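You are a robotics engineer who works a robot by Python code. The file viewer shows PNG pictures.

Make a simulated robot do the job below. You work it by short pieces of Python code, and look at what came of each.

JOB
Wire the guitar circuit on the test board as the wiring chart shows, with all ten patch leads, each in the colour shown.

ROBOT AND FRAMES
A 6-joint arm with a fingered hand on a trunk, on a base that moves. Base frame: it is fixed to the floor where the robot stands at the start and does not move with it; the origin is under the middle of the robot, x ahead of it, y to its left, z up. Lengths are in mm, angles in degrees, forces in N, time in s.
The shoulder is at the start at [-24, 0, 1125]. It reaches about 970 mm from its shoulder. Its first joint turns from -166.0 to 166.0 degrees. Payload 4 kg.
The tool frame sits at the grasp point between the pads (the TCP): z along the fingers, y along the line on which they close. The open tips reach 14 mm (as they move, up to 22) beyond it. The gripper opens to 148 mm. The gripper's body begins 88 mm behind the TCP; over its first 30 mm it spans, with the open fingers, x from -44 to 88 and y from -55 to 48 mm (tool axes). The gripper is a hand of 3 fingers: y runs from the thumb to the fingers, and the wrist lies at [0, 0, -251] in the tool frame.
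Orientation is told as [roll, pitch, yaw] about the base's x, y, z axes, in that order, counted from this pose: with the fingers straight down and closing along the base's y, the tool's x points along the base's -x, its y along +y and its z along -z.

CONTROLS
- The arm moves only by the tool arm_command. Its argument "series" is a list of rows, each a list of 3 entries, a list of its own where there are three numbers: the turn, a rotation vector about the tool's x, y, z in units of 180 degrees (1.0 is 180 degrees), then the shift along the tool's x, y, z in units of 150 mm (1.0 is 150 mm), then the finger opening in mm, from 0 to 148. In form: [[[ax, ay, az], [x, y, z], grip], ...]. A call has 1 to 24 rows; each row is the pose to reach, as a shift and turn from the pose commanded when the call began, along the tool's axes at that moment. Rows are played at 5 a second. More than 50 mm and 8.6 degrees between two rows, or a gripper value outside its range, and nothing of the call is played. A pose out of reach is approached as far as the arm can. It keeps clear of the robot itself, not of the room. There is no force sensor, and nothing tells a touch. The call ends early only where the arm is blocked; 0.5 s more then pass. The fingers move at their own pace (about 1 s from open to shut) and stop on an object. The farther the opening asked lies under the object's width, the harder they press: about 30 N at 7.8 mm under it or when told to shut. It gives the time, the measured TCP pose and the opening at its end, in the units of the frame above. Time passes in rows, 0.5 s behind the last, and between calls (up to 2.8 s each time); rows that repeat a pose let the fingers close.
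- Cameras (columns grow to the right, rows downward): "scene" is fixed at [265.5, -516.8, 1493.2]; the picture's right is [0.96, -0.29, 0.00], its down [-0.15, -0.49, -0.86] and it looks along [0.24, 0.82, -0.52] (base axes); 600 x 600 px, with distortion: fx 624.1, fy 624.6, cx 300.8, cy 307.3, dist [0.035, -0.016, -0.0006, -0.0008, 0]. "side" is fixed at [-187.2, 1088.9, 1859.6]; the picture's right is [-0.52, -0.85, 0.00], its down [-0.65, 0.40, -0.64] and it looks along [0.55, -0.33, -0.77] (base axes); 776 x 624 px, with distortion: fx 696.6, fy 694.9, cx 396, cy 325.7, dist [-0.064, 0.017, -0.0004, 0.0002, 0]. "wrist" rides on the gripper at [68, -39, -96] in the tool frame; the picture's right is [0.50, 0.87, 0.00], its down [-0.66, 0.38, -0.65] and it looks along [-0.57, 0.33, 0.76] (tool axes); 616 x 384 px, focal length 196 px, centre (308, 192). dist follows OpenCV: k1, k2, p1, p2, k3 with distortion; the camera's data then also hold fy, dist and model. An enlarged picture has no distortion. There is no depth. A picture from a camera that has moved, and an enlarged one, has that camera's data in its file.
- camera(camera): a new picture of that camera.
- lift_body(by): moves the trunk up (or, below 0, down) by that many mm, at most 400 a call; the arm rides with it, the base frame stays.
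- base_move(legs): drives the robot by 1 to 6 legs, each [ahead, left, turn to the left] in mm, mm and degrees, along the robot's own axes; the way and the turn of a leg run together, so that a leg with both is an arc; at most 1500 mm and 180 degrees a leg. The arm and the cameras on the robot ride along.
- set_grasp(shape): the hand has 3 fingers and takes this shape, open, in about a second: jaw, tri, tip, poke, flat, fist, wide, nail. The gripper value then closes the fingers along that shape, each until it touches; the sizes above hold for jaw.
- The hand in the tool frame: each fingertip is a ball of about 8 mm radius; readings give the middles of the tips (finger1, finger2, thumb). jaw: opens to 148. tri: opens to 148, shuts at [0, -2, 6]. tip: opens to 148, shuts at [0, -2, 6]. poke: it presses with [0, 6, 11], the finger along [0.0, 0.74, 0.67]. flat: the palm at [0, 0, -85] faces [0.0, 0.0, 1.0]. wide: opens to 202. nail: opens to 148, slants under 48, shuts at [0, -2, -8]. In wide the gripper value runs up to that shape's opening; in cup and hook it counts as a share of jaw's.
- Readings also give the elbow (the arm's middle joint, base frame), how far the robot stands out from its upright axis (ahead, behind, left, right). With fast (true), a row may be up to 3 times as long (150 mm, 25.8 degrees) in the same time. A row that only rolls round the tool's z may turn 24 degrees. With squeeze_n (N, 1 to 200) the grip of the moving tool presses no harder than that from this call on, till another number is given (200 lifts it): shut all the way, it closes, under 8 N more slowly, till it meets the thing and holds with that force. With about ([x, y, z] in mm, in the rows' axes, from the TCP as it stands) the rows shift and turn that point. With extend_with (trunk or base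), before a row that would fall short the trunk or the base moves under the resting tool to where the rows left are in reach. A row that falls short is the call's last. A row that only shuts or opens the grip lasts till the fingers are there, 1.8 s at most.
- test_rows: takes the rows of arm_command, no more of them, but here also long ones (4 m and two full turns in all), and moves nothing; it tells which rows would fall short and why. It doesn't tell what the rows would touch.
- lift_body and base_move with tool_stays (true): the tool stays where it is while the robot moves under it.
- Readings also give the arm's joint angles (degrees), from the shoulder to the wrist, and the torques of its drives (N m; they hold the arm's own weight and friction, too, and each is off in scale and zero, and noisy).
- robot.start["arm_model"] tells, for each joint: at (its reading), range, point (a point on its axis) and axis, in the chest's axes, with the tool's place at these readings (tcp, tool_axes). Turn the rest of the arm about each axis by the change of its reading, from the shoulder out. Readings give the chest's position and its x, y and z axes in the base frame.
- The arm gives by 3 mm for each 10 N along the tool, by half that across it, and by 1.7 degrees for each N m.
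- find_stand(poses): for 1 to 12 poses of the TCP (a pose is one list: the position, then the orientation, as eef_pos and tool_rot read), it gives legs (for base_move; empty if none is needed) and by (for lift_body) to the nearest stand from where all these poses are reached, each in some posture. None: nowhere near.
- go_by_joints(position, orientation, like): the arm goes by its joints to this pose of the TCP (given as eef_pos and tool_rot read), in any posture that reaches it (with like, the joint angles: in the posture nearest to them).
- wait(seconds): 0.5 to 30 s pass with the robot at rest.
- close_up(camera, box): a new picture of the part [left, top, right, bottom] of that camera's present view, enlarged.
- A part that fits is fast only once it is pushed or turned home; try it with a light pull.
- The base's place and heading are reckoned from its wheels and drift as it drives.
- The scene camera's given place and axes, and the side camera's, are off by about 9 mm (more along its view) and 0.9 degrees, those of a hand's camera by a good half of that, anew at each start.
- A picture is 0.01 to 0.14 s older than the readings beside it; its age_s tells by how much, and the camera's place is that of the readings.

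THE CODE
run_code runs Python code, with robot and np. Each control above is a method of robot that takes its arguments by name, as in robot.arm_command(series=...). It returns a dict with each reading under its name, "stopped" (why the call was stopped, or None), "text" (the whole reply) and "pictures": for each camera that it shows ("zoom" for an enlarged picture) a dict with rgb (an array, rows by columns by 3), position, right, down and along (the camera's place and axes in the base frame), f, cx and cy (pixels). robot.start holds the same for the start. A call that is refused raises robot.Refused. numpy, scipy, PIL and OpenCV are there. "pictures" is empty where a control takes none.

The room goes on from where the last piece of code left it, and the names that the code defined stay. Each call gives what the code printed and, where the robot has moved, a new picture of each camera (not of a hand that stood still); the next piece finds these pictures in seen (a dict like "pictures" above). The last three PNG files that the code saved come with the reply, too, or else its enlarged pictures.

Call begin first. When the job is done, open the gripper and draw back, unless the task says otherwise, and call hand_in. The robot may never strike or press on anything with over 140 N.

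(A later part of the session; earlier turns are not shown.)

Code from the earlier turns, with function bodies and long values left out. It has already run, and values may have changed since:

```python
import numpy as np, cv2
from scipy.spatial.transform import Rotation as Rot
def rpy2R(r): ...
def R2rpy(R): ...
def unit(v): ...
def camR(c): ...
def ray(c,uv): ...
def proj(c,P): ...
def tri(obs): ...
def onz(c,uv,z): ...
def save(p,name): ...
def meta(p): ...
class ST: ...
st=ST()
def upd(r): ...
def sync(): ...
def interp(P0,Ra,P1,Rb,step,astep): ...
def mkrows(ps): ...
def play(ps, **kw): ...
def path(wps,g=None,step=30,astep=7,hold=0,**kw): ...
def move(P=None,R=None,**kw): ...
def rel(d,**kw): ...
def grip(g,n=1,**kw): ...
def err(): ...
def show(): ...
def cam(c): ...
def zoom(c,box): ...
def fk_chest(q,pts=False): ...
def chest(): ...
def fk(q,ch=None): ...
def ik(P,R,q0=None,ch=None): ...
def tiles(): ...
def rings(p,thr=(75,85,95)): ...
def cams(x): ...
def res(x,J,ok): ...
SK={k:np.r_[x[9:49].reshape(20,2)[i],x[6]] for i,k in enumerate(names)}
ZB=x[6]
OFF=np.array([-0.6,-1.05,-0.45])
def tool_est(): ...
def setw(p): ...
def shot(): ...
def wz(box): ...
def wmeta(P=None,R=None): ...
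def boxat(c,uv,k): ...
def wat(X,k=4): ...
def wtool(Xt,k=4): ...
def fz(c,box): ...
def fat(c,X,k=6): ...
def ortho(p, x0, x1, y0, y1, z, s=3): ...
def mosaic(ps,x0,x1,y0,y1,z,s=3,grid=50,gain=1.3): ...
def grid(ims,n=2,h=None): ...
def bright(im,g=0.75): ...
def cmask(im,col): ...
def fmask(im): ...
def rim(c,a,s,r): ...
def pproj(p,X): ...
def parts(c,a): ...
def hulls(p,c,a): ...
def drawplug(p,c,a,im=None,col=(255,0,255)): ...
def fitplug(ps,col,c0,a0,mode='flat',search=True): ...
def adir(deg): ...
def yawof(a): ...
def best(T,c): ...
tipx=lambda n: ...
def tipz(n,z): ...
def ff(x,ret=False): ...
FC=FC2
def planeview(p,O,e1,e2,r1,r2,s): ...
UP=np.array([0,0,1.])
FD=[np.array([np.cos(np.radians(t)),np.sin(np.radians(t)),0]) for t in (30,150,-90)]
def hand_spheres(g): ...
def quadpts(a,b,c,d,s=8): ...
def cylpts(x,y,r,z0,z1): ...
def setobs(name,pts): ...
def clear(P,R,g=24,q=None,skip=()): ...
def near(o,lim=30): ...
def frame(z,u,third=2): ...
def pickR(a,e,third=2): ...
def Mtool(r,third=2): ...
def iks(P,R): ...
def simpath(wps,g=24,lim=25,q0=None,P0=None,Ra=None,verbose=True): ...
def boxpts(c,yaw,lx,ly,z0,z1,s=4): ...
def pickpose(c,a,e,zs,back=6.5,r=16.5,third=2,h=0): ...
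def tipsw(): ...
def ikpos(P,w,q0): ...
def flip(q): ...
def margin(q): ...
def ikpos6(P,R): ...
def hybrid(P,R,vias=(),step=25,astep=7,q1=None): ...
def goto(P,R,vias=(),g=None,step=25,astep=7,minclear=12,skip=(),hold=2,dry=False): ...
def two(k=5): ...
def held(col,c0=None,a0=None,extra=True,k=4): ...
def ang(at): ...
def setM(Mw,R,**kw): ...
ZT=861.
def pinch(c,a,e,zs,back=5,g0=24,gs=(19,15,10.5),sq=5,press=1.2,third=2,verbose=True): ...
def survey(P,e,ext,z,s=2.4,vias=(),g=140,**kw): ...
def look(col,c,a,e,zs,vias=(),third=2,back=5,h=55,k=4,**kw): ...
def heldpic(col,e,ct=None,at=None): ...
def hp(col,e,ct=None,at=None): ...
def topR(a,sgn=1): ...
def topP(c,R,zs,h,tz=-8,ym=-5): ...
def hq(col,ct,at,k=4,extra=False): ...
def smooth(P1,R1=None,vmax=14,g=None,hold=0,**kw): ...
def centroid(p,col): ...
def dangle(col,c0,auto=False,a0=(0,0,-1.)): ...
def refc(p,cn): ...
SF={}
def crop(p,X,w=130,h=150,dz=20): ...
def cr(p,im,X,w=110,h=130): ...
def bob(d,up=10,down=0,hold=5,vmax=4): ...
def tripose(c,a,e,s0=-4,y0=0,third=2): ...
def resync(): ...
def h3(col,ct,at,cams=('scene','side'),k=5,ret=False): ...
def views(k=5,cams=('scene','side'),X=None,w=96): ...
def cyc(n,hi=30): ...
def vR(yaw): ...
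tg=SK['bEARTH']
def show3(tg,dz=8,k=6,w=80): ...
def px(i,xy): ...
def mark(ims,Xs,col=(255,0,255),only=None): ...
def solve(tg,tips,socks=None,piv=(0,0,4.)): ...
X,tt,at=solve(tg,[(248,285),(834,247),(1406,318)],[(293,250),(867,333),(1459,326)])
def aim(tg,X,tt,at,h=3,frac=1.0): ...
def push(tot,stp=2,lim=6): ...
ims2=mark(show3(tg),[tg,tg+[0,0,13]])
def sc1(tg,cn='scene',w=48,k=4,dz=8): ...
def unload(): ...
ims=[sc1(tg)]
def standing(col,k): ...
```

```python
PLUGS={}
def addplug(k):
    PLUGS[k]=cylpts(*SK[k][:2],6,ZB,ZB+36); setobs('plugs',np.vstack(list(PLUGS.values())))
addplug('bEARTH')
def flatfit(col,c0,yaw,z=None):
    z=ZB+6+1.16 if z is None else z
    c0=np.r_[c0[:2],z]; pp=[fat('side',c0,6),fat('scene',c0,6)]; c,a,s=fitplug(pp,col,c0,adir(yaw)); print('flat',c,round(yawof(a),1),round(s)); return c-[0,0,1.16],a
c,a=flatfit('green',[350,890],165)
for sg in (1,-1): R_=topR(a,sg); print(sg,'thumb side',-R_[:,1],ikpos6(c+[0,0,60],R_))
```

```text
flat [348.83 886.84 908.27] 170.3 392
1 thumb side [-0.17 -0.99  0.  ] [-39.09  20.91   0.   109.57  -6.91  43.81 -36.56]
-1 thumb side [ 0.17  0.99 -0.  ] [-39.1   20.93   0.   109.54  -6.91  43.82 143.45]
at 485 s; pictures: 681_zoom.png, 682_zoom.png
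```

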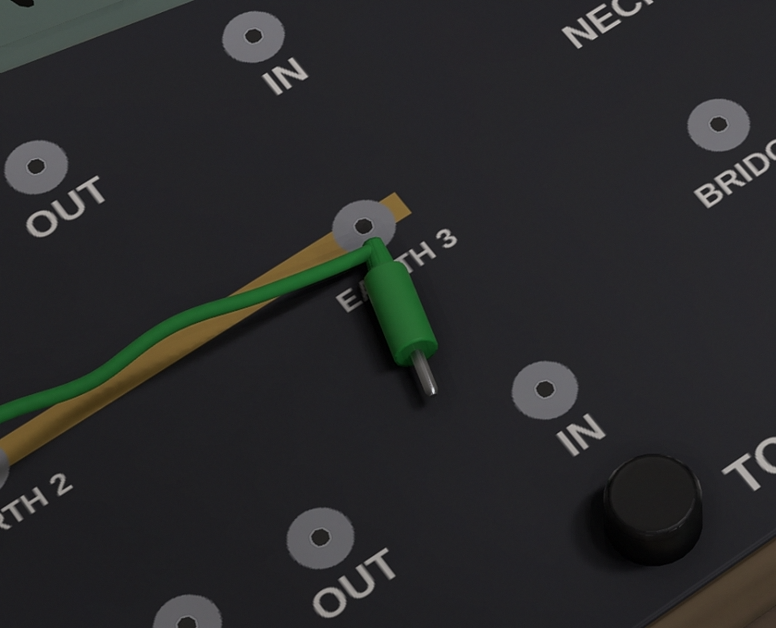

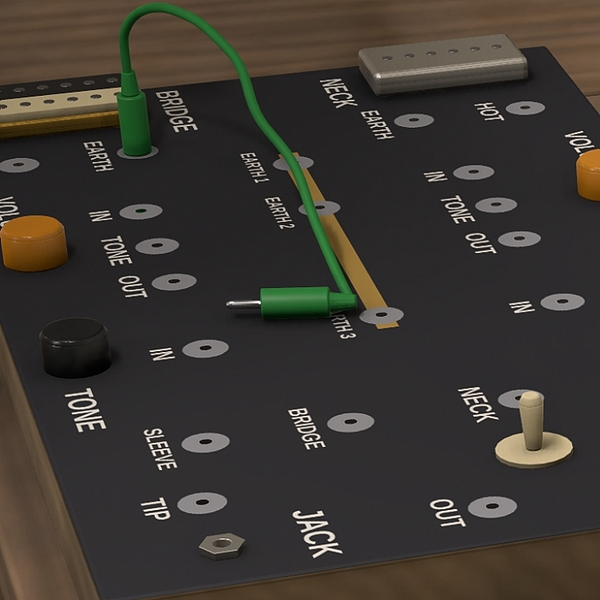

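```python
lib8=r'''
st.shape='tri'
def shape(s):
    upd(robot.set_grasp(shape=s)); st.shape=s; st.g=148
def fingerJ(r,shape):
    if shape=='nail' and r<34: tz=-8; an=np.radians(70)
    else: tz=6; an=np.radians(31 if r<35 else max(-15,31-(r-35)))
    d=np.array([r+24.5*np.sin(an),tz-24.5*np.cos(an)]); b=np.array([40,-93.]); v=d-b; L=min(np.linalg.norm(v),86.1)
    t=np.arctan2(v[0],v[1])+np.arccos((51.7**2+L*L-34.5**2)/(2*51.7*L)); m=b+51.7*np.array([np.sin(t),np.cos(t)])
    return [(40,-93,10),(m[0],m[1],10.5),(d[0],d[1],9.5),(r,tz,8)]
def hand_spheres(g):
    r=8+g/2; J=fingerJ(r,st.shape); out=[];tag=[]
    for fi,d in enumerate(FD):
        for li,((r0,z0,s0),(r1,z1,s1)) in enumerate(zip(J[:-1],J[1:])):
            for t in (0,.25,.5,.75): out.append(np.r_[d*(r0+(r1-r0)*t)+[0,0,z0+(z1-z0)*t],s0+(s1-s0)*t]); tag.append(('tip%d' if li==2 and t>0.6 else 'f%d')%fi)
        out.append(np.r_[d*r+[0,0,J[3][1]],8]); tag.append('tip%d'%fi)
        out.append(np.r_[d*34+[0,0,-106],16]); tag.append('palm')
    for z,s in [(-128,42),(-150,36),(-175,33),(-205,40),(-251,62)]: out.append([0,0,z,s]); tag.append('body%d'%z)
    cd=unit([68,-39,0])
    for rr,z,s in [(84,-104,22),(60,-118,14),(80,-130,14)]: out.append(np.r_[cd*rr+[0,0,z],s]); tag.append('cam')
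    return np.array(out,float),tag
def nailR(a,sg=1,tilt=0):
    t=np.radians(tilt); z=-UP*np.cos(t)+a*np.sin(t); x=(a*np.cos(t)+UP*np.sin(t))*sg; return np.c_[x,np.cross(z,x),z]
def nailP(c,R,zs,h=0,r=23):
    G=np.array([0,-5,-8.]); low=min((R@(d*r+[0,0,-8]))[2] for d in FD)
    return np.r_[(c-R@G)[:2],zs+7.8+h-low]-OFF
def nailgrab(c,a,zs,sg=1,tilt=0,sq=5,g0=30,press=1.0):
    R=nailR(a,sg,tilt); r=8+g0/2
    move(nailP(c,R,zs,25,r),R,g=g0,hold=3); move(nailP(c,R,zs,4,r),step=8); move(nailP(c,R,zs,-press,r),step=2,hold=1)
    print('down',err()[0],tipsw()[:,2]-zs)
    if tilt:
        P1=nailP(c,R,zs,-press,16); play([(st.Pc+(P1-st.Pc)*t,R,0) for t in (0.3,0.6,1,1,1,1)],squeeze_n=sq)
    else: grip(0,6,squeeze_n=sq)
    print('shut',st.r['finger_gap'],st.r['fingertips'],err()[0])
'''
open('lib8.py','w').write(lib8); exec(lib8)
goto(c+[0,0,110],nailR(a,-1,7),vias=[[330,960,1060]])
shape('nail'); grip(30,5)
nailgrab(c,a,ZB,sg=-1,tilt=7)
ims=views(4,X=st.P+[0,0,8])
rel([0,6,30],step=7,hold=2); show(); ims+=views(4,X=st.P+[0,0,8])
save(grid(ims,3,384),'a.png')
```

```text
ok end q [-36.82  19.05   0.   102.61   0.62  57.07 136.01] {}
down [-0.72 -1.43 -1.25] [ 7.24 10.89  8.28]
shut 13.3 [[8.4, 7.2, -10.3], [-9.2, 8.4, -8.8], [0.2, -15.8, -7.8]] [-0.72 -2.53 -1.81]
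t 498.3 P [345.3, 886.8, 929.8] rpy [0.1, -7.4, 170.4] gap 13.2 err [-2.32 -2.33 -2.31] [-0.03  0.41  0.12]
  tips [[8.4, 7.2, -10.3], [-9.2, 8.4, -8.8], [0.2, -15.8, -7.8]] q [-36.2, 27.1, 0.0, 106.4, 1.0, 45.5, 135.0]
at 498 s; pictures: scene, wrist, side, a.png
```

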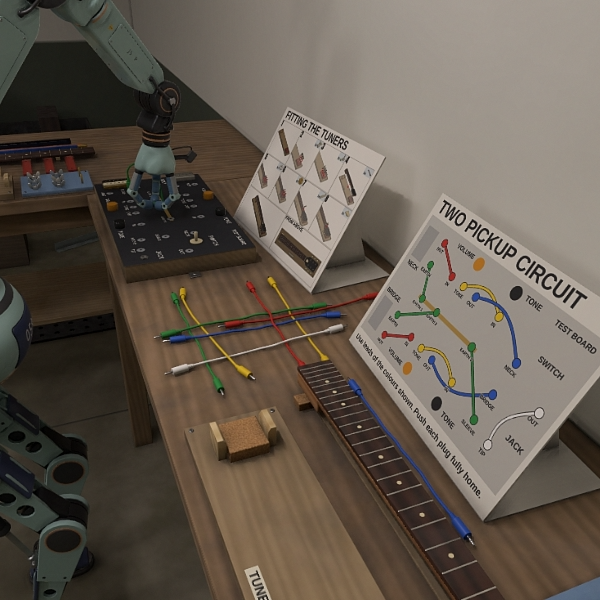

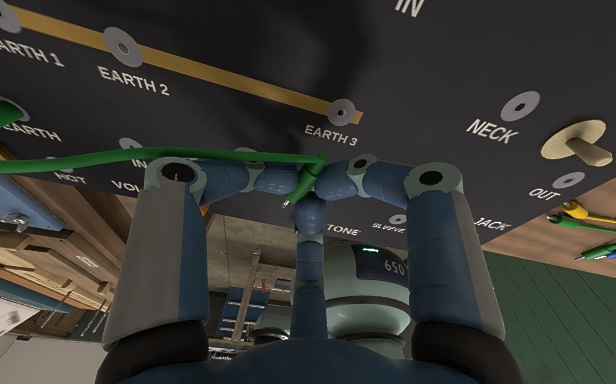

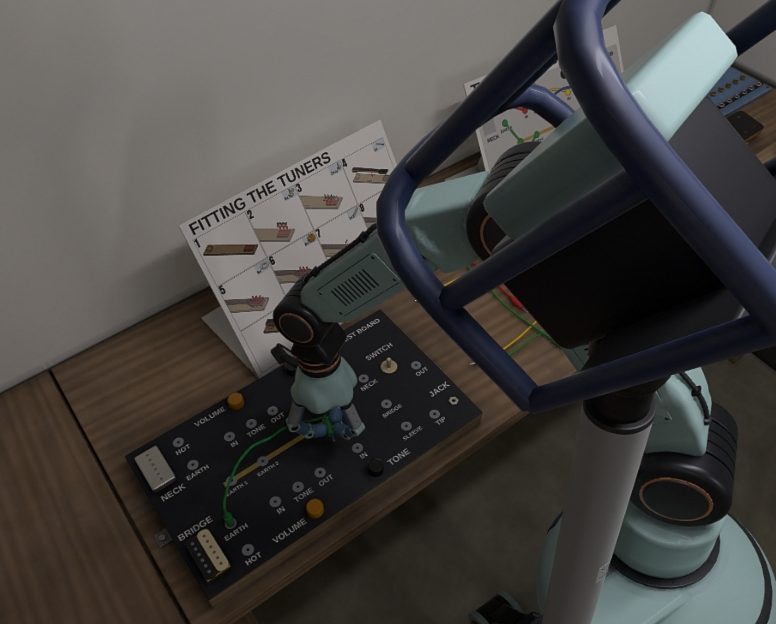

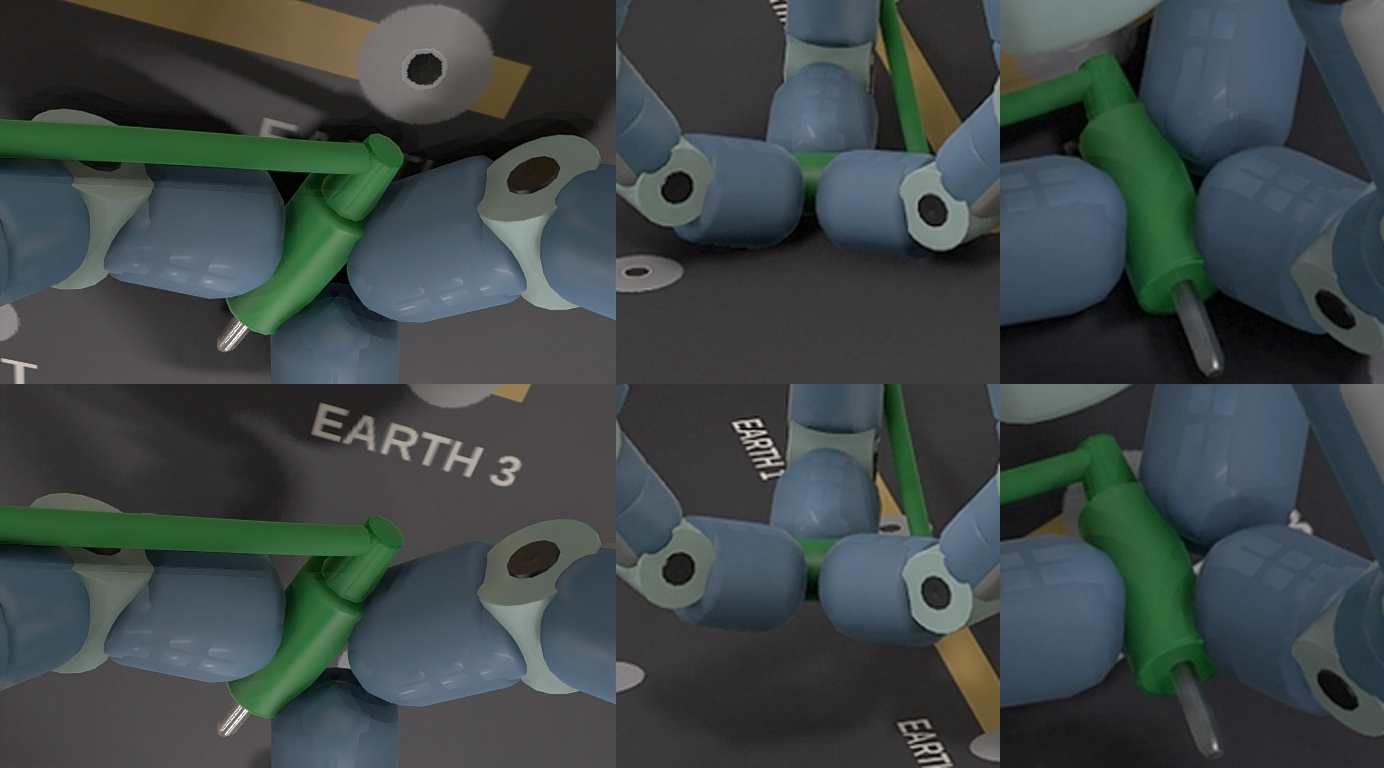

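```python
st.Pc=st.Pc+np.array([-1.3,-1.1,-1.5]); st.Rc=Rot.from_euler('y',0.3,degrees=True).as_matrix()@st.Rc
def h2(col,ct,at,cams=('side',),k=4):
    P,R=tool_est(); pp=[wtool(ct,k)]+[fat(cn,P+R@ct,6) for cn in cams]
    for p in pp[1:]: p['position']=p['position']-np.array([0,0,1.16])
    c_,a_,s=fitplug(pp,col,P+R@ct,R@at,'free'); ct=R.T@(c_-P); at=R.T@a_
    print('t',st.r['t'],'gap',st.r['finger_gap'],st.r['fingertips'],'in hand',ct,at,'down %.1f'%np.degrees(np.arcsin(at[2])),round(s))
    return ct,at,[drawplug(pp[0],c_,a_)]+[cr(p,drawplug(p,c_,a_),c_,110,110) for p in pp[1:]]
ct=np.array([0,-4,-9.]); at=np.array([-1.,0,0.1]); ims=[]
ct,at,im=h2('green',ct,at); ims+=im
for i in range(3):
    cyc(2,20); ct,at,im=h2('green',ct,at); ims+=im
    if st.r['finger_gap']<4: break
save(grid(ims,4,300),'a.png')
```

```text
t 498.3 gap 13.2 [[8.4, 7.2, -10.3], [-9.2, 8.4, -8.8], [0.2, -15.8, -7.8]] in hand [ 0.86 -4.63 -6.02] [-0.99  0.01  0.12] down 6.8 273
t 501.5 gap 8.2 [[6.9, 7.7, -9.1], [-4.9, 8.6, -9.3], [-0.1, -14.1, -8.6]] in hand [ 0.9  -3.98 -5.79] [-0.99  0.05  0.13] down 7.2 255
t 505.1 gap 6.7 [[7.4, 7.6, -8.2], [-3.4, 7.8, -9.3], [0.2, -13.3, -7.9]] in hand [ 0.96 -3.82 -5.11] [-0.99  0.06  0.12] down 7.1 252
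t 508.7 gap 5.8 [[7.4, 7.6, -8.2], [-3.6, 7.9, -8.8], [0.3, -12.1, -7.7]] in hand [ 1.11 -3.93 -4.78] [-0.99  0.06  0.12] down 6.9 250
at 509 s; pictures: scene, wrist, side, a.png
```

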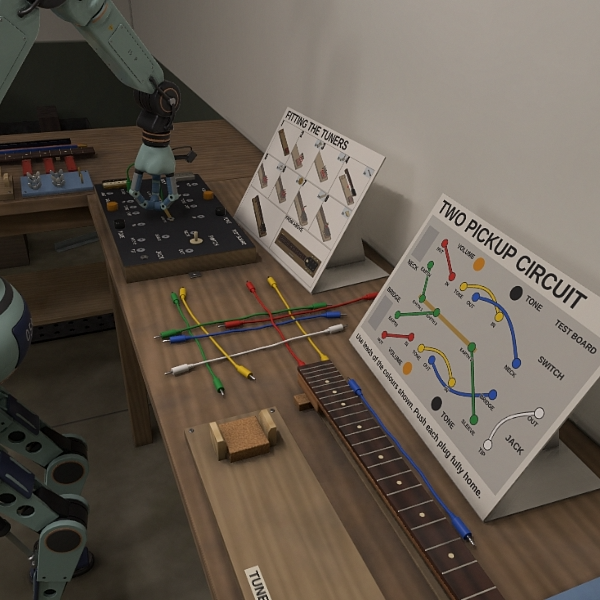

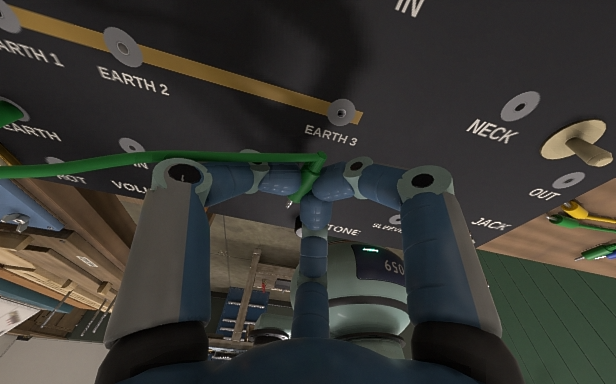

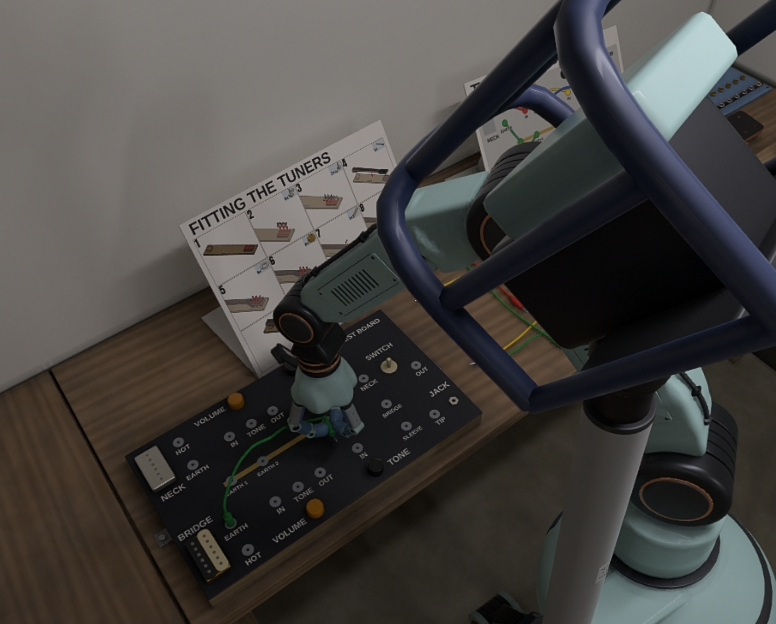

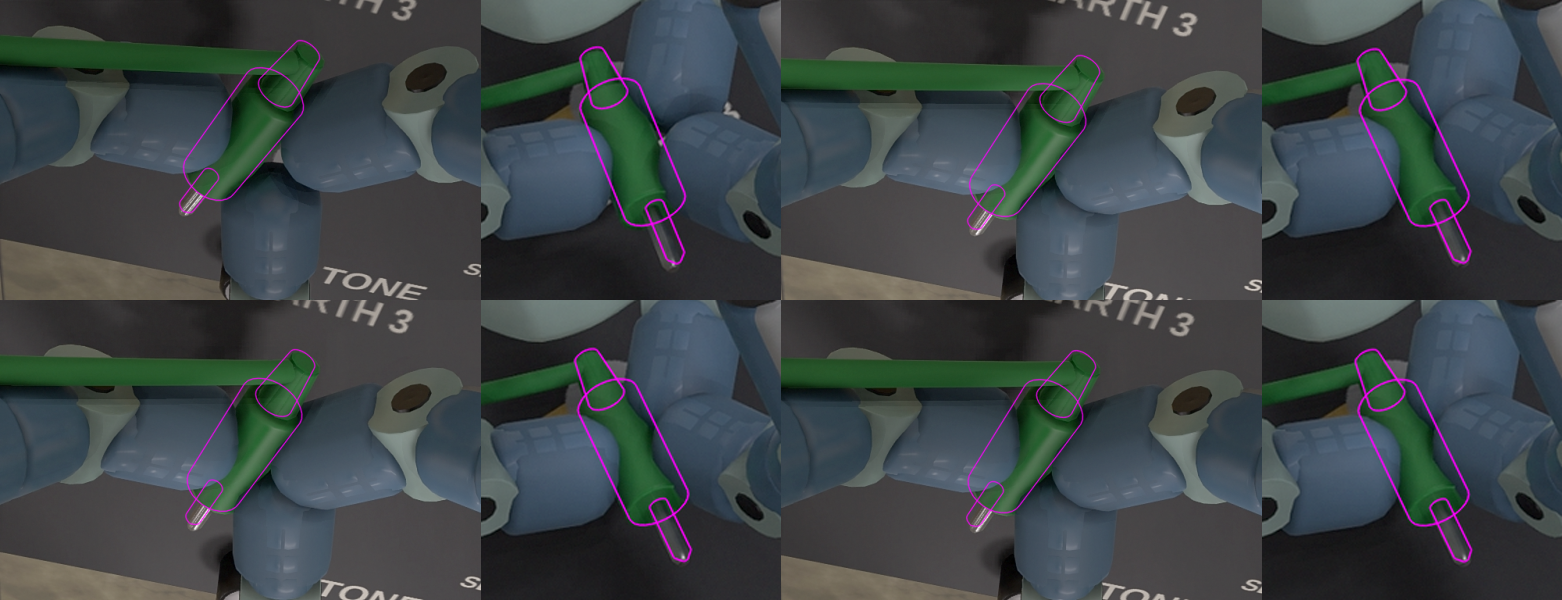

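```python
grip(0,2,squeeze_n=5)
print([onz(FC['side'],uv,ZT) for uv in [(50,370),(190,624),(162,540)]])
wps=[([365,890,965],nailR(adir(225),-1)),([400,915,975],nailR(adir(290),-1)),([450,1000,985],nailR(adir(340),-1)),([420,1130,985],nailR(adir(40),-1)),([350,1195,975],nailR(adir(90),-1,6)),([340,1216,930],nailR(adir(95),-1,8)),([340,1216,906],nailR(adir(95),-1,8))]
ok,q,w,qs=simpath(wps,12)
if ok:
    path(wps,step=12,astep=6,hold=3); show()
    save(grid([bright(fz('side',[80,400,330,600])),bright(fz('scene',[90,120,220,250]))],2,600),'b.png')
```

```text
[array([ 761.46, 1248.75,  861.  ]), array([ 211.95, 1192.75,  861.  ]), array([ 349.85, 1183.33,  861.  ])]
  ok end q [ -58.51   60.23    0.     48.67   -1.89   60.73 -126.36] {'board': (13.1, 'f0'), 'pickups': (18.3, 'f0')}
t 522.9 P [340.1, 1214.7, 906.5] rpy [-0.2, -7.9, 95.0] gap 5.7 err [ 0.1 -1.3  0.5] [-0.08 -0.21 -0.03]
  tips [[7.9, 8.0, -8.2], [-5.6, 9.3, -8.2], [0.6, -13.9, -7.1]] q [-58.5, 60.0, 0.0, 49.0, -2.1, 60.5, -126.3]
at 523 s; pictures: scene, wrist, side, b.png
```

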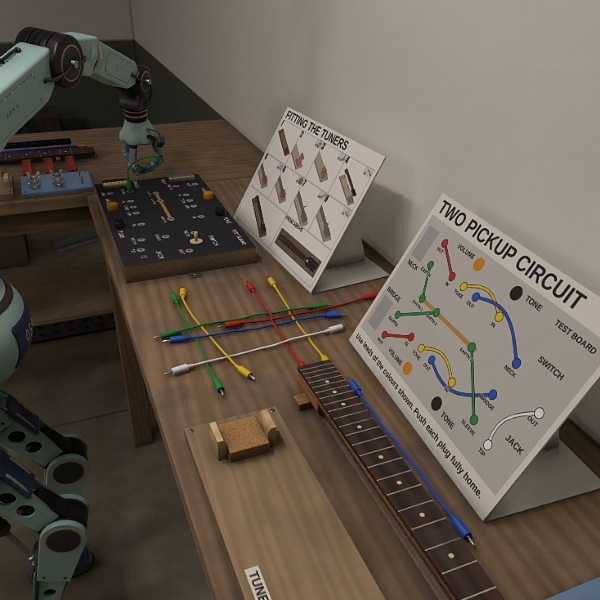

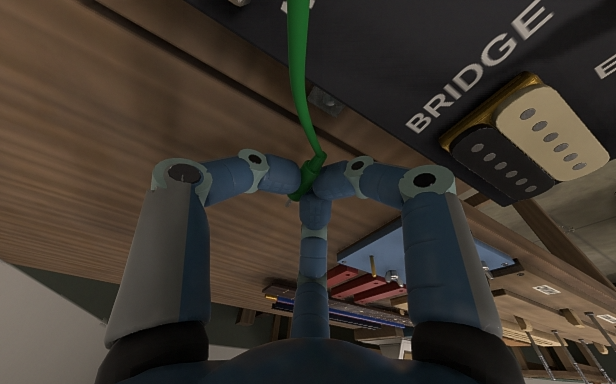

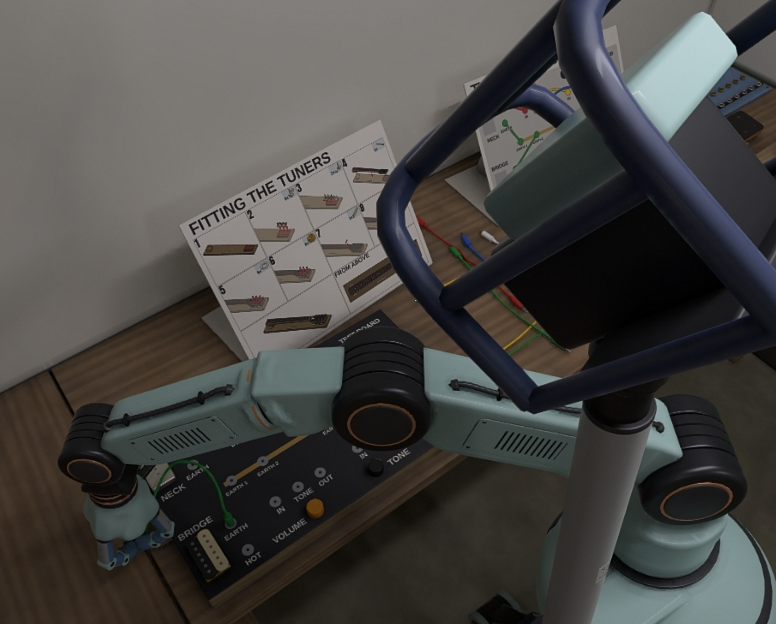

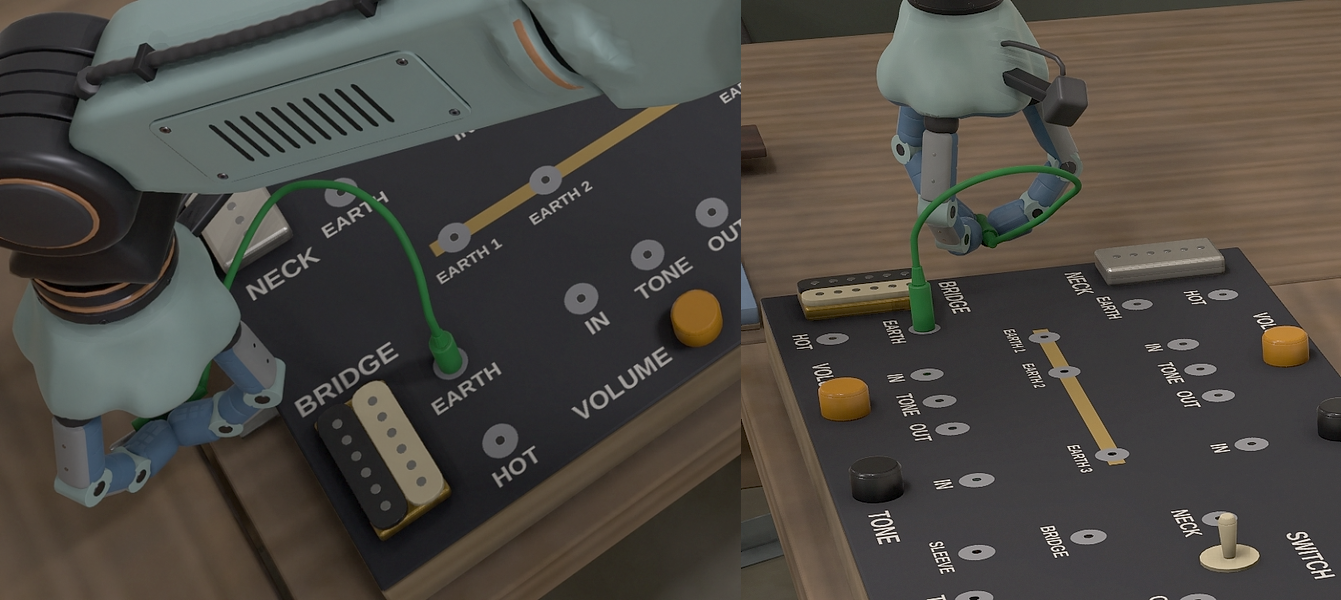

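```python
rel([0,0,-6],step=4,hold=1); grip(34,5); show(); rel([0,0,70],step=12,hold=2)
c=np.array([345,1215,880.]); pw=wat(c,2.5); ps=fat('side',c,5)
save(grid([bright(pw),bright(ps),bright(fz('scene',[90,120,220,250]))],3,480),'a.png')
```

```text
t 525.9 P [340.0, 1215.7, 900.2] rpy [-0.2, -7.9, 95.0] gap 33.4 err [ 0.  -0.3  0.2] [-0.08 -0.21 -0.03]
  tips [[20.6, 12.2, -8.4], [-21.1, 13.1, -8.3], [0.3, -24.7, -7.6]] q [-58.5, 60.5, 0.0, 49.1, -2.1, 59.9, -126.3]
at 528 s; pictures: scene, wrist, side, a.png
```

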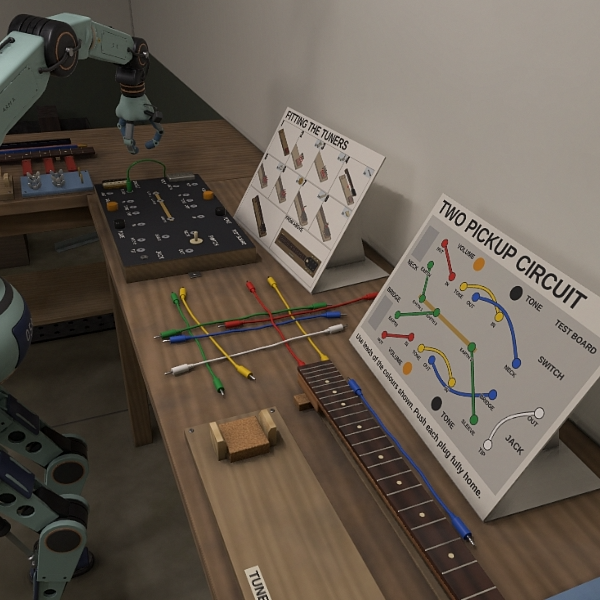

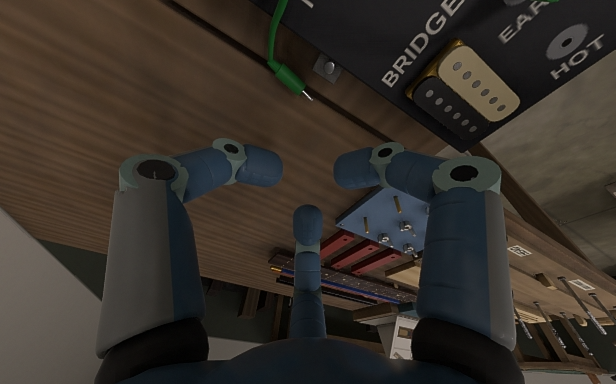

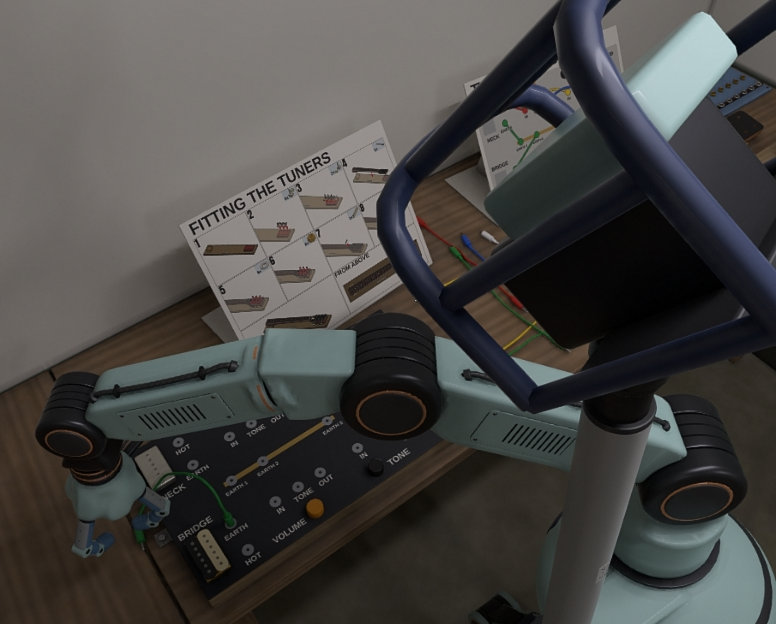

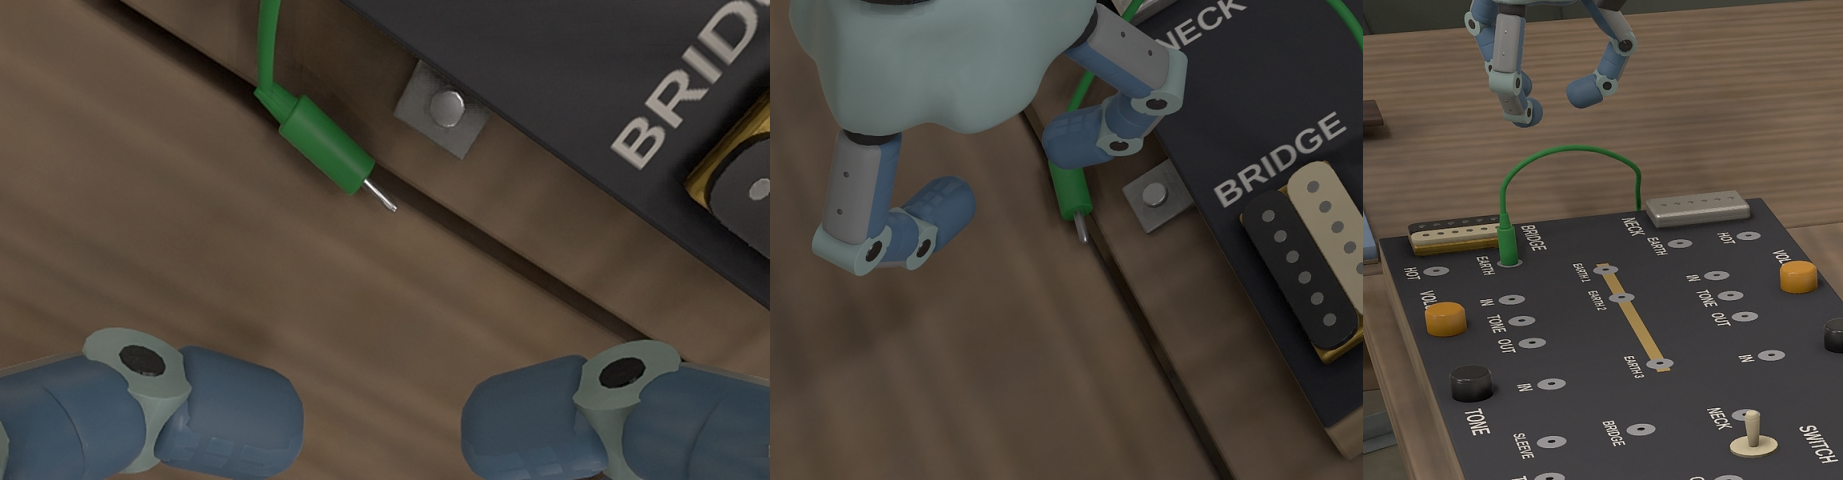

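```python
lib9=r'''
from skimage.morphology import skeletonize
'''
lib9=r'''
def fb(p):
    p['position']=p['position']-np.array([0,0,1.16]); return p
def dmap(p,col):
    m=(cmask(p['rgb'],col)>0).astype(np.uint8)
    return cv2.distanceTransform(1-m,cv2.DIST_L2,5)-cv2.distanceTransform(m,cv2.DIST_L2,5)
_k=np.arange(3000)+.5; _SPH=np.c_[np.sqrt(1-(1-2*_k/3000)**2)*np.cos(np.pi*(1+5**.5)*_k),np.sqrt(1-(1-2*_k/3000)**2)*np.sin(np.pi*(1+5**.5)*_k),1-2*_k/3000]
def dcost(pp,Ds,X):
    tot=np.zeros(len(X))
    for p,D in zip(pp,Ds):
        uv=pproj(p,X); H,W=D.shape; ins=(uv[:,0]>0)&(uv[:,0]<W-1)&(uv[:,1]>0)&(uv[:,1]<H-1)
        v=cv2.remap(D,uv[:,0].astype(np.float32)[None],uv[:,1].astype(np.float32)[None],cv2.INTER_LINEAR)[0]*np.linalg.norm(X-p['position'],axis=1)/p['f']
        tot+=np.where(ins,np.clip(v+2,0,5),3)
    return tot
def trace(pp,col,X0,d0=None,n=10,step=10,beam=40,cone=40,zmin=None):
    Ds=[dmap(p,col) for p in pp]; B=[(0.,[np.array(X0,float)],None if d0 is None else unit(d0))]
    for i in range(n):
        N=[]
        for cst,pts,d in B:
            S=_SPH if d is None else _SPH[_SPH@d>np.cos(np.radians(cone))]
            X=pts[-1]+S*step; cc=dcost(pp,Ds,X)+0.5*dcost(pp,Ds,pts[-1]+S*step/2)+(0 if d is None else 8*(1-S@d))
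            if zmin is not None: cc=cc+np.maximum(0,zmin-X[:,2])*3
            for j in np.argsort(cc)[:(60 if d is None else 8)]: N.append((cst+cc[j],pts+[X[j]],S[j]))
        N.sort(key=lambda t:t[0]); B=[]
        for t in N:
            if all(np.linalg.norm(t[1][-1]-b[1][-1])>0.7 for b in B): B.append(t)
            if len(B)>=beam: break
    return np.array(B[0][1]),B[0][0]/n
def drawpts(p,X,im=None,col=(255,0,255)):
    im=np.ascontiguousarray(bright(p)) if im is None else im
    for uv in pproj(p,np.array(X,float).reshape(-1,3)): cv2.circle(im,tuple(np.round(uv*16).astype(int)),2*16,col,1,cv2.LINE_AA,4)
    return im
'''
open('lib9.py','w').write(lib9); exec(lib9)
goto([330,1150,1040],vR(-20),g=None,vias=[[335,1190,1030]]); shape('tri')
X=np.array([365,1160,915.]); pp=[wat(X,1.8),fb(fat('side',X,4)),fb(fat('scene',X,5))]
c,a,s=fitplug(pp[:2],'green',np.array([365,1212,866.]),adir(172),'free'); print(c,a,s)
C,cs=trace(pp,'green',c-23*a,None,24); print(cs); print(C[::2])
save(grid([drawpts(p,C,drawplug(p,c,a)) for p in pp],3,480),'a.png')
```

```text
ok end q [-59.42  45.42   0.    55.02  -6.74  75.77  -9.25] {}
[ 373.67 1209.33  865.41] [-0.94  0.16 -0.31] 433.6308113772568
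10.790385242672476
[[ 395.25 1205.71  872.49]
 [ 391.32 1211.61  853.79]
 [ 387.56 1216.81  834.86]
 [ 388.72 1219.34  815.44]
 [ 397.79 1222.75  797.99]
 [ 411.08 1224.69  783.22]
 [ 427.17 1225.81  771.42]
 [ 435.64 1229.31  753.74]
 [ 443.71 1235.73  736.62]
 [ 451.47 1241.56  719.14]
 [ 459.23 1247.39  701.65]
 [ 466.99 1253.22  684.16]
 [ 474.75 1259.05  666.68]]
at 534 s; pictures: scene, wrist, side, a.png
```

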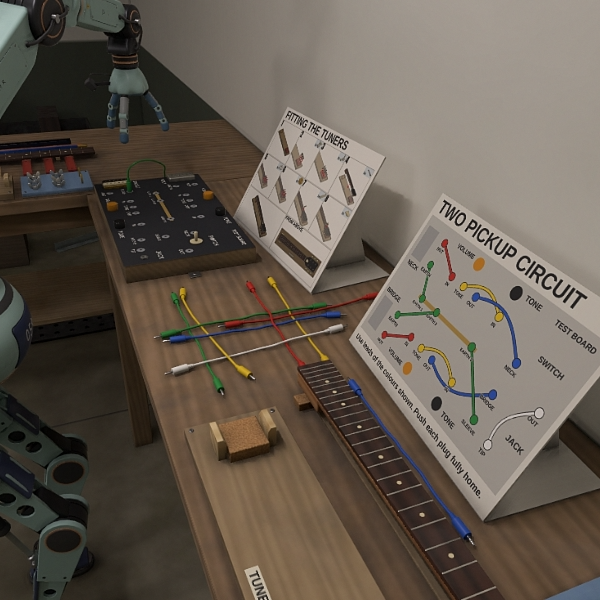

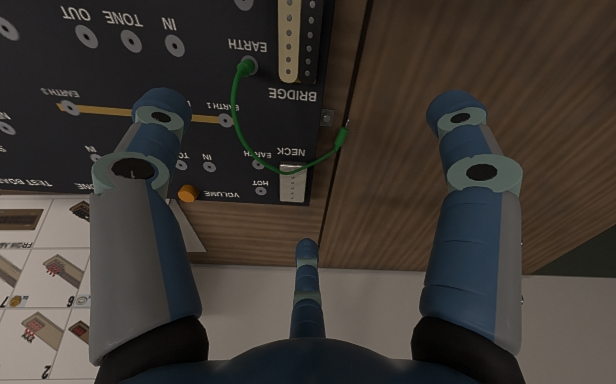

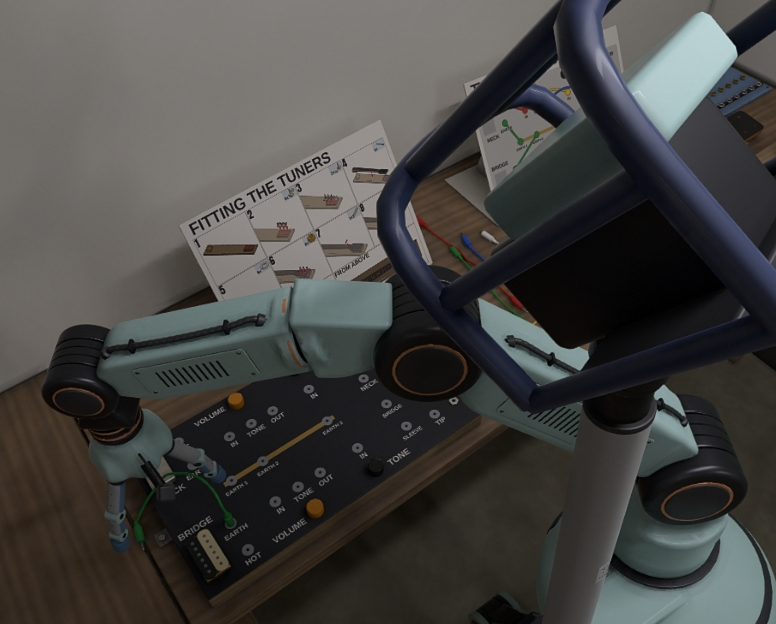

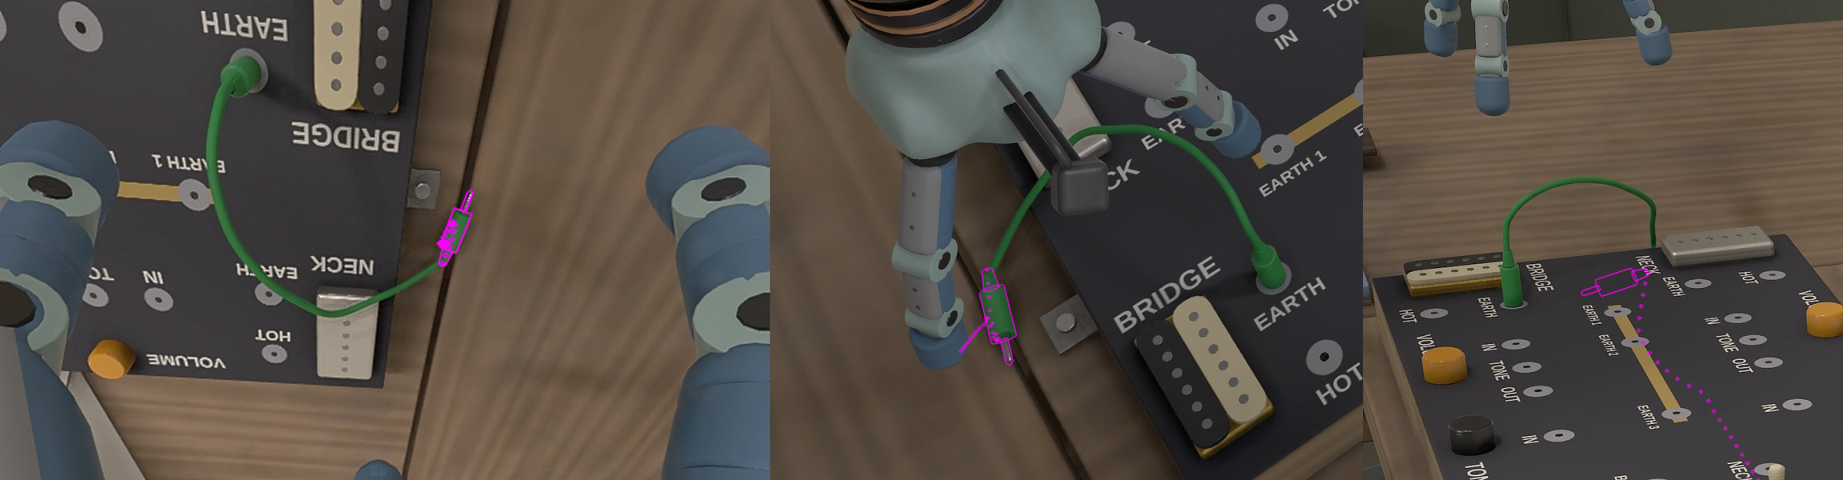

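```python
C,cs=trace(pp,'green',SK['bEARTH']+[0,0,36],UP,25,zmin=862); print(cs); print(np.c_[np.arange(26),C][10:])
save(grid([drawpts(p,C) for p in pp],3,480),'a.png')
```

```text
2.3332180569469383
[[  10.    369.18 1109.1   969.49]
 [  11.    375.55 1115.33  964.96]
 [  12.    382.09 1121.09  960.05]
 [  13.    388.18 1126.81  954.56]
 [  14.    393.51 1133.36  949.2 ]
 [  15.    396.87 1140.59  943.16]
 [  16.    398.77 1146.98  935.71]
 [  17.    398.56 1154.31  928.91]
 [  18.    397.76 1161.38  921.88]
 [  19.    398.24 1167.93  914.34]
 [  20.    399.   1174.01  906.44]
 [  21.    398.59 1180.73  899.04]
 [  22.    396.83 1187.76  892.15]
 [  23.    394.56 1194.41  885.04]
 [  24.    392.3  1201.06  877.92]
 [  25.    390.03 1207.71  870.8 ]]
at 534 s; pictures: a.png
```

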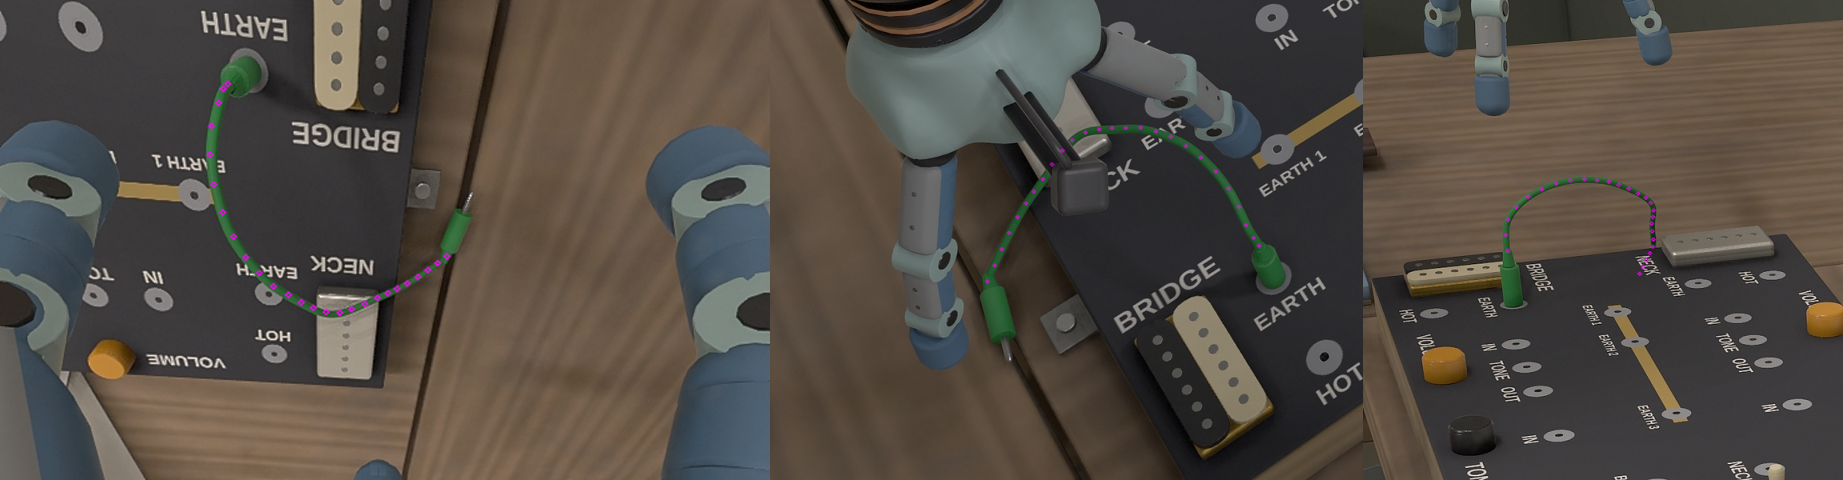

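```python
G=0.5*(C[16]+C[17]); t_=unit(C[18]-C[15]); print(G,t_)
Pp,Rp=tripose(G,t_,76,s0=0,y0=-1); print(near(clear(Pp,Rp,26,ikpos6(Pp,Rp))),ikpos6(Pp,Rp)); Pp=Pp-OFF
goto(Pp+[0,0,75],Rp,g=30); move(Pp+[0,5,30],step=12); move(Pp,step=6,hold=2); show()
ims=views(4,X=G,w=130)
grip(14,3,squeeze_n=3); grip(4,4,squeeze_n=3); show(); ims+=views(4,X=G,w=130)
save(grid(ims,3,384),'a.png')
```

```text
[ 398.67 1150.65  932.31] [ 0.03  0.7  -0.72]
{'pickups': (6.2, 'tip0'), 'board': (28.6, 'f1')} [-50.32  48.54   0.    66.05   3.62  49.53 139.77]
  ok end q [-51.04  44.09   0.    61.7    3.01  58.27 141.23] {}
t 544.5 P [400.1, 1150.2, 937.4] rpy [-14.1, 0.2, 177.7] gap 30.4 err [ 0.93  0.67 -0.48] [ 0.09 -0.2   0.16]
  tips [[20.0, 11.2, 6.2], [-19.9, 10.3, 6.5], [0.2, -22.8, 5.9]] q [-50.4, 48.6, 0.0, 65.8, 3.5, 49.5, 139.7]
t 547.7 P [400.1, 1150.3, 937.6] rpy [-14.1, 0.2, 177.7] gap 7.6 err [ 0.93  0.77 -0.28] [ 0.09 -0.2   0.16]
  tips [[8.4, 3.6, 4.7], [-9.1, 4.2, 5.5], [0.5, -9.8, 4.4]] q [-50.4, 48.6, 0.0, 65.8, 3.5, 49.5, 139.7]
at 548 s; pictures: scene, wrist, side, a.png
```

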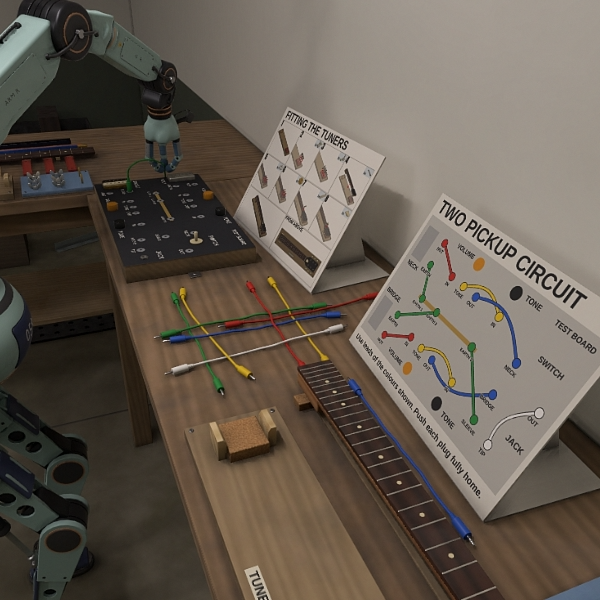

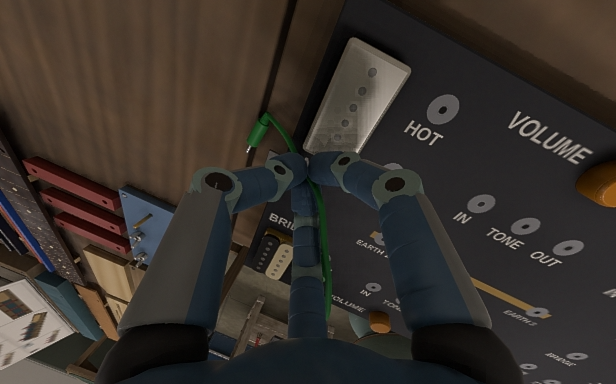

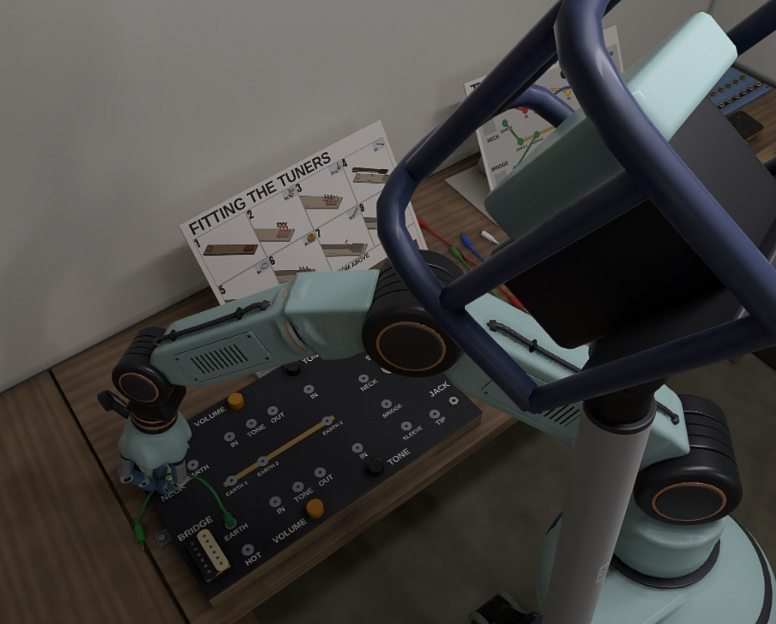

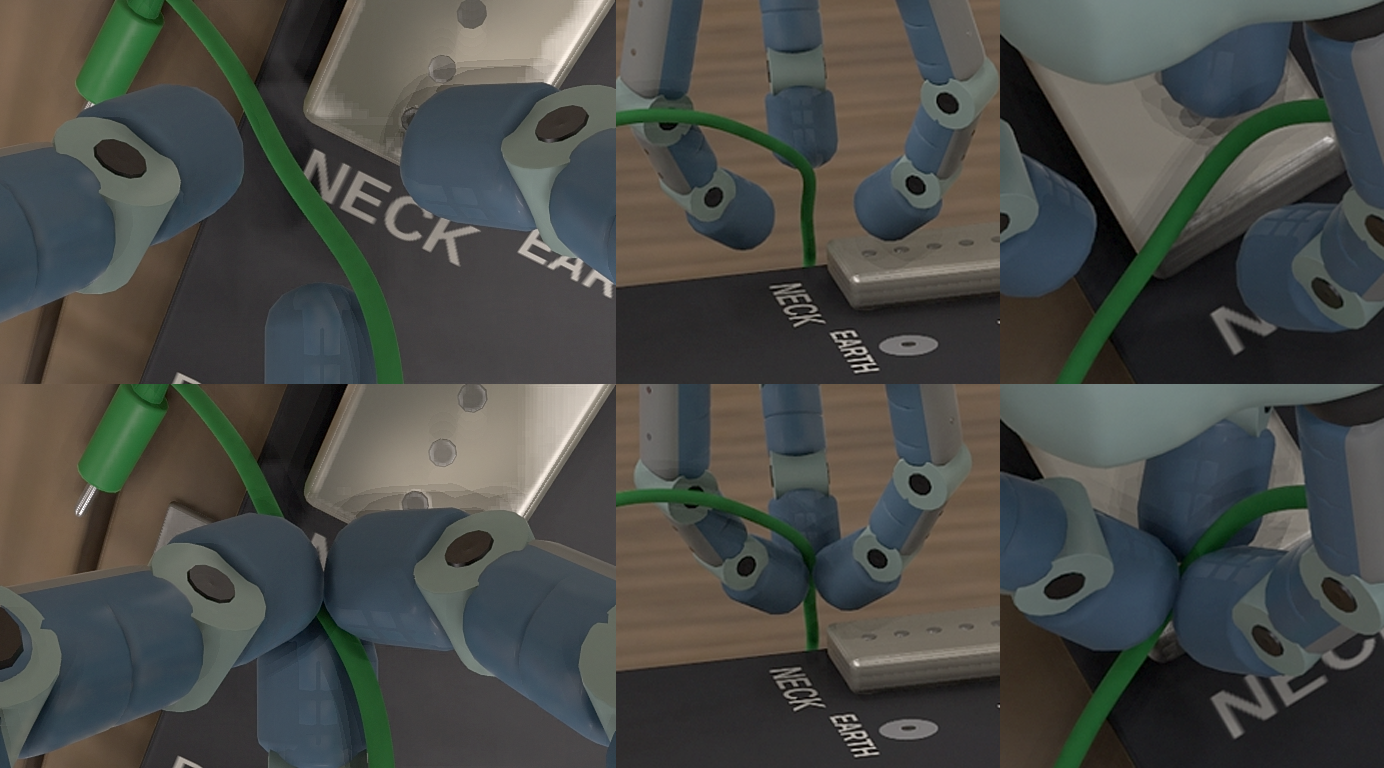

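```python
A_=SK['bEARTH']
def around(az,rad,z,e=80,A=None):
    A=A_ if A is None else A
    return (np.r_[(A+adir(az)*rad)[:2],z],pickR(adir(az),e))
wps=[([385,1160,990],None),([345,1175,1045],pickR(adir(85),80)),around(120,95,1060),around(160,90,1060)]
ok,q,w,qs=simpath(wps,6)
if ok:
    path(wps,step=10,astep=6,hold=3); show()
    save(grid([bright(fz('side',[80,420,330,620])),bright(fz('scene',[60,90,200,230])),bright(wtool([0,0,30],2))],3,480),'b.png')
```

```text
ok end q [-63.39  30.65   0.    79.94   3.41  67.23  81.79] {}
t 554.8 P [214.1, 1114.1, 1061.6] rpy [-10.0, 0.1, -109.9] gap 7.5 err [-1.66 -0.7   1.6 ] [ 0.09 -0.03  0.1 ]
  tips [[8.4, 3.6, 4.7], [-9.1, 4.2, 5.5], [0.5, -9.8, 4.4]] q [-63.4, 30.5, 0.0, 80.2, 3.4, 67.0, 81.7]
at 555 s; pictures: scene, wrist, side, b.png
```

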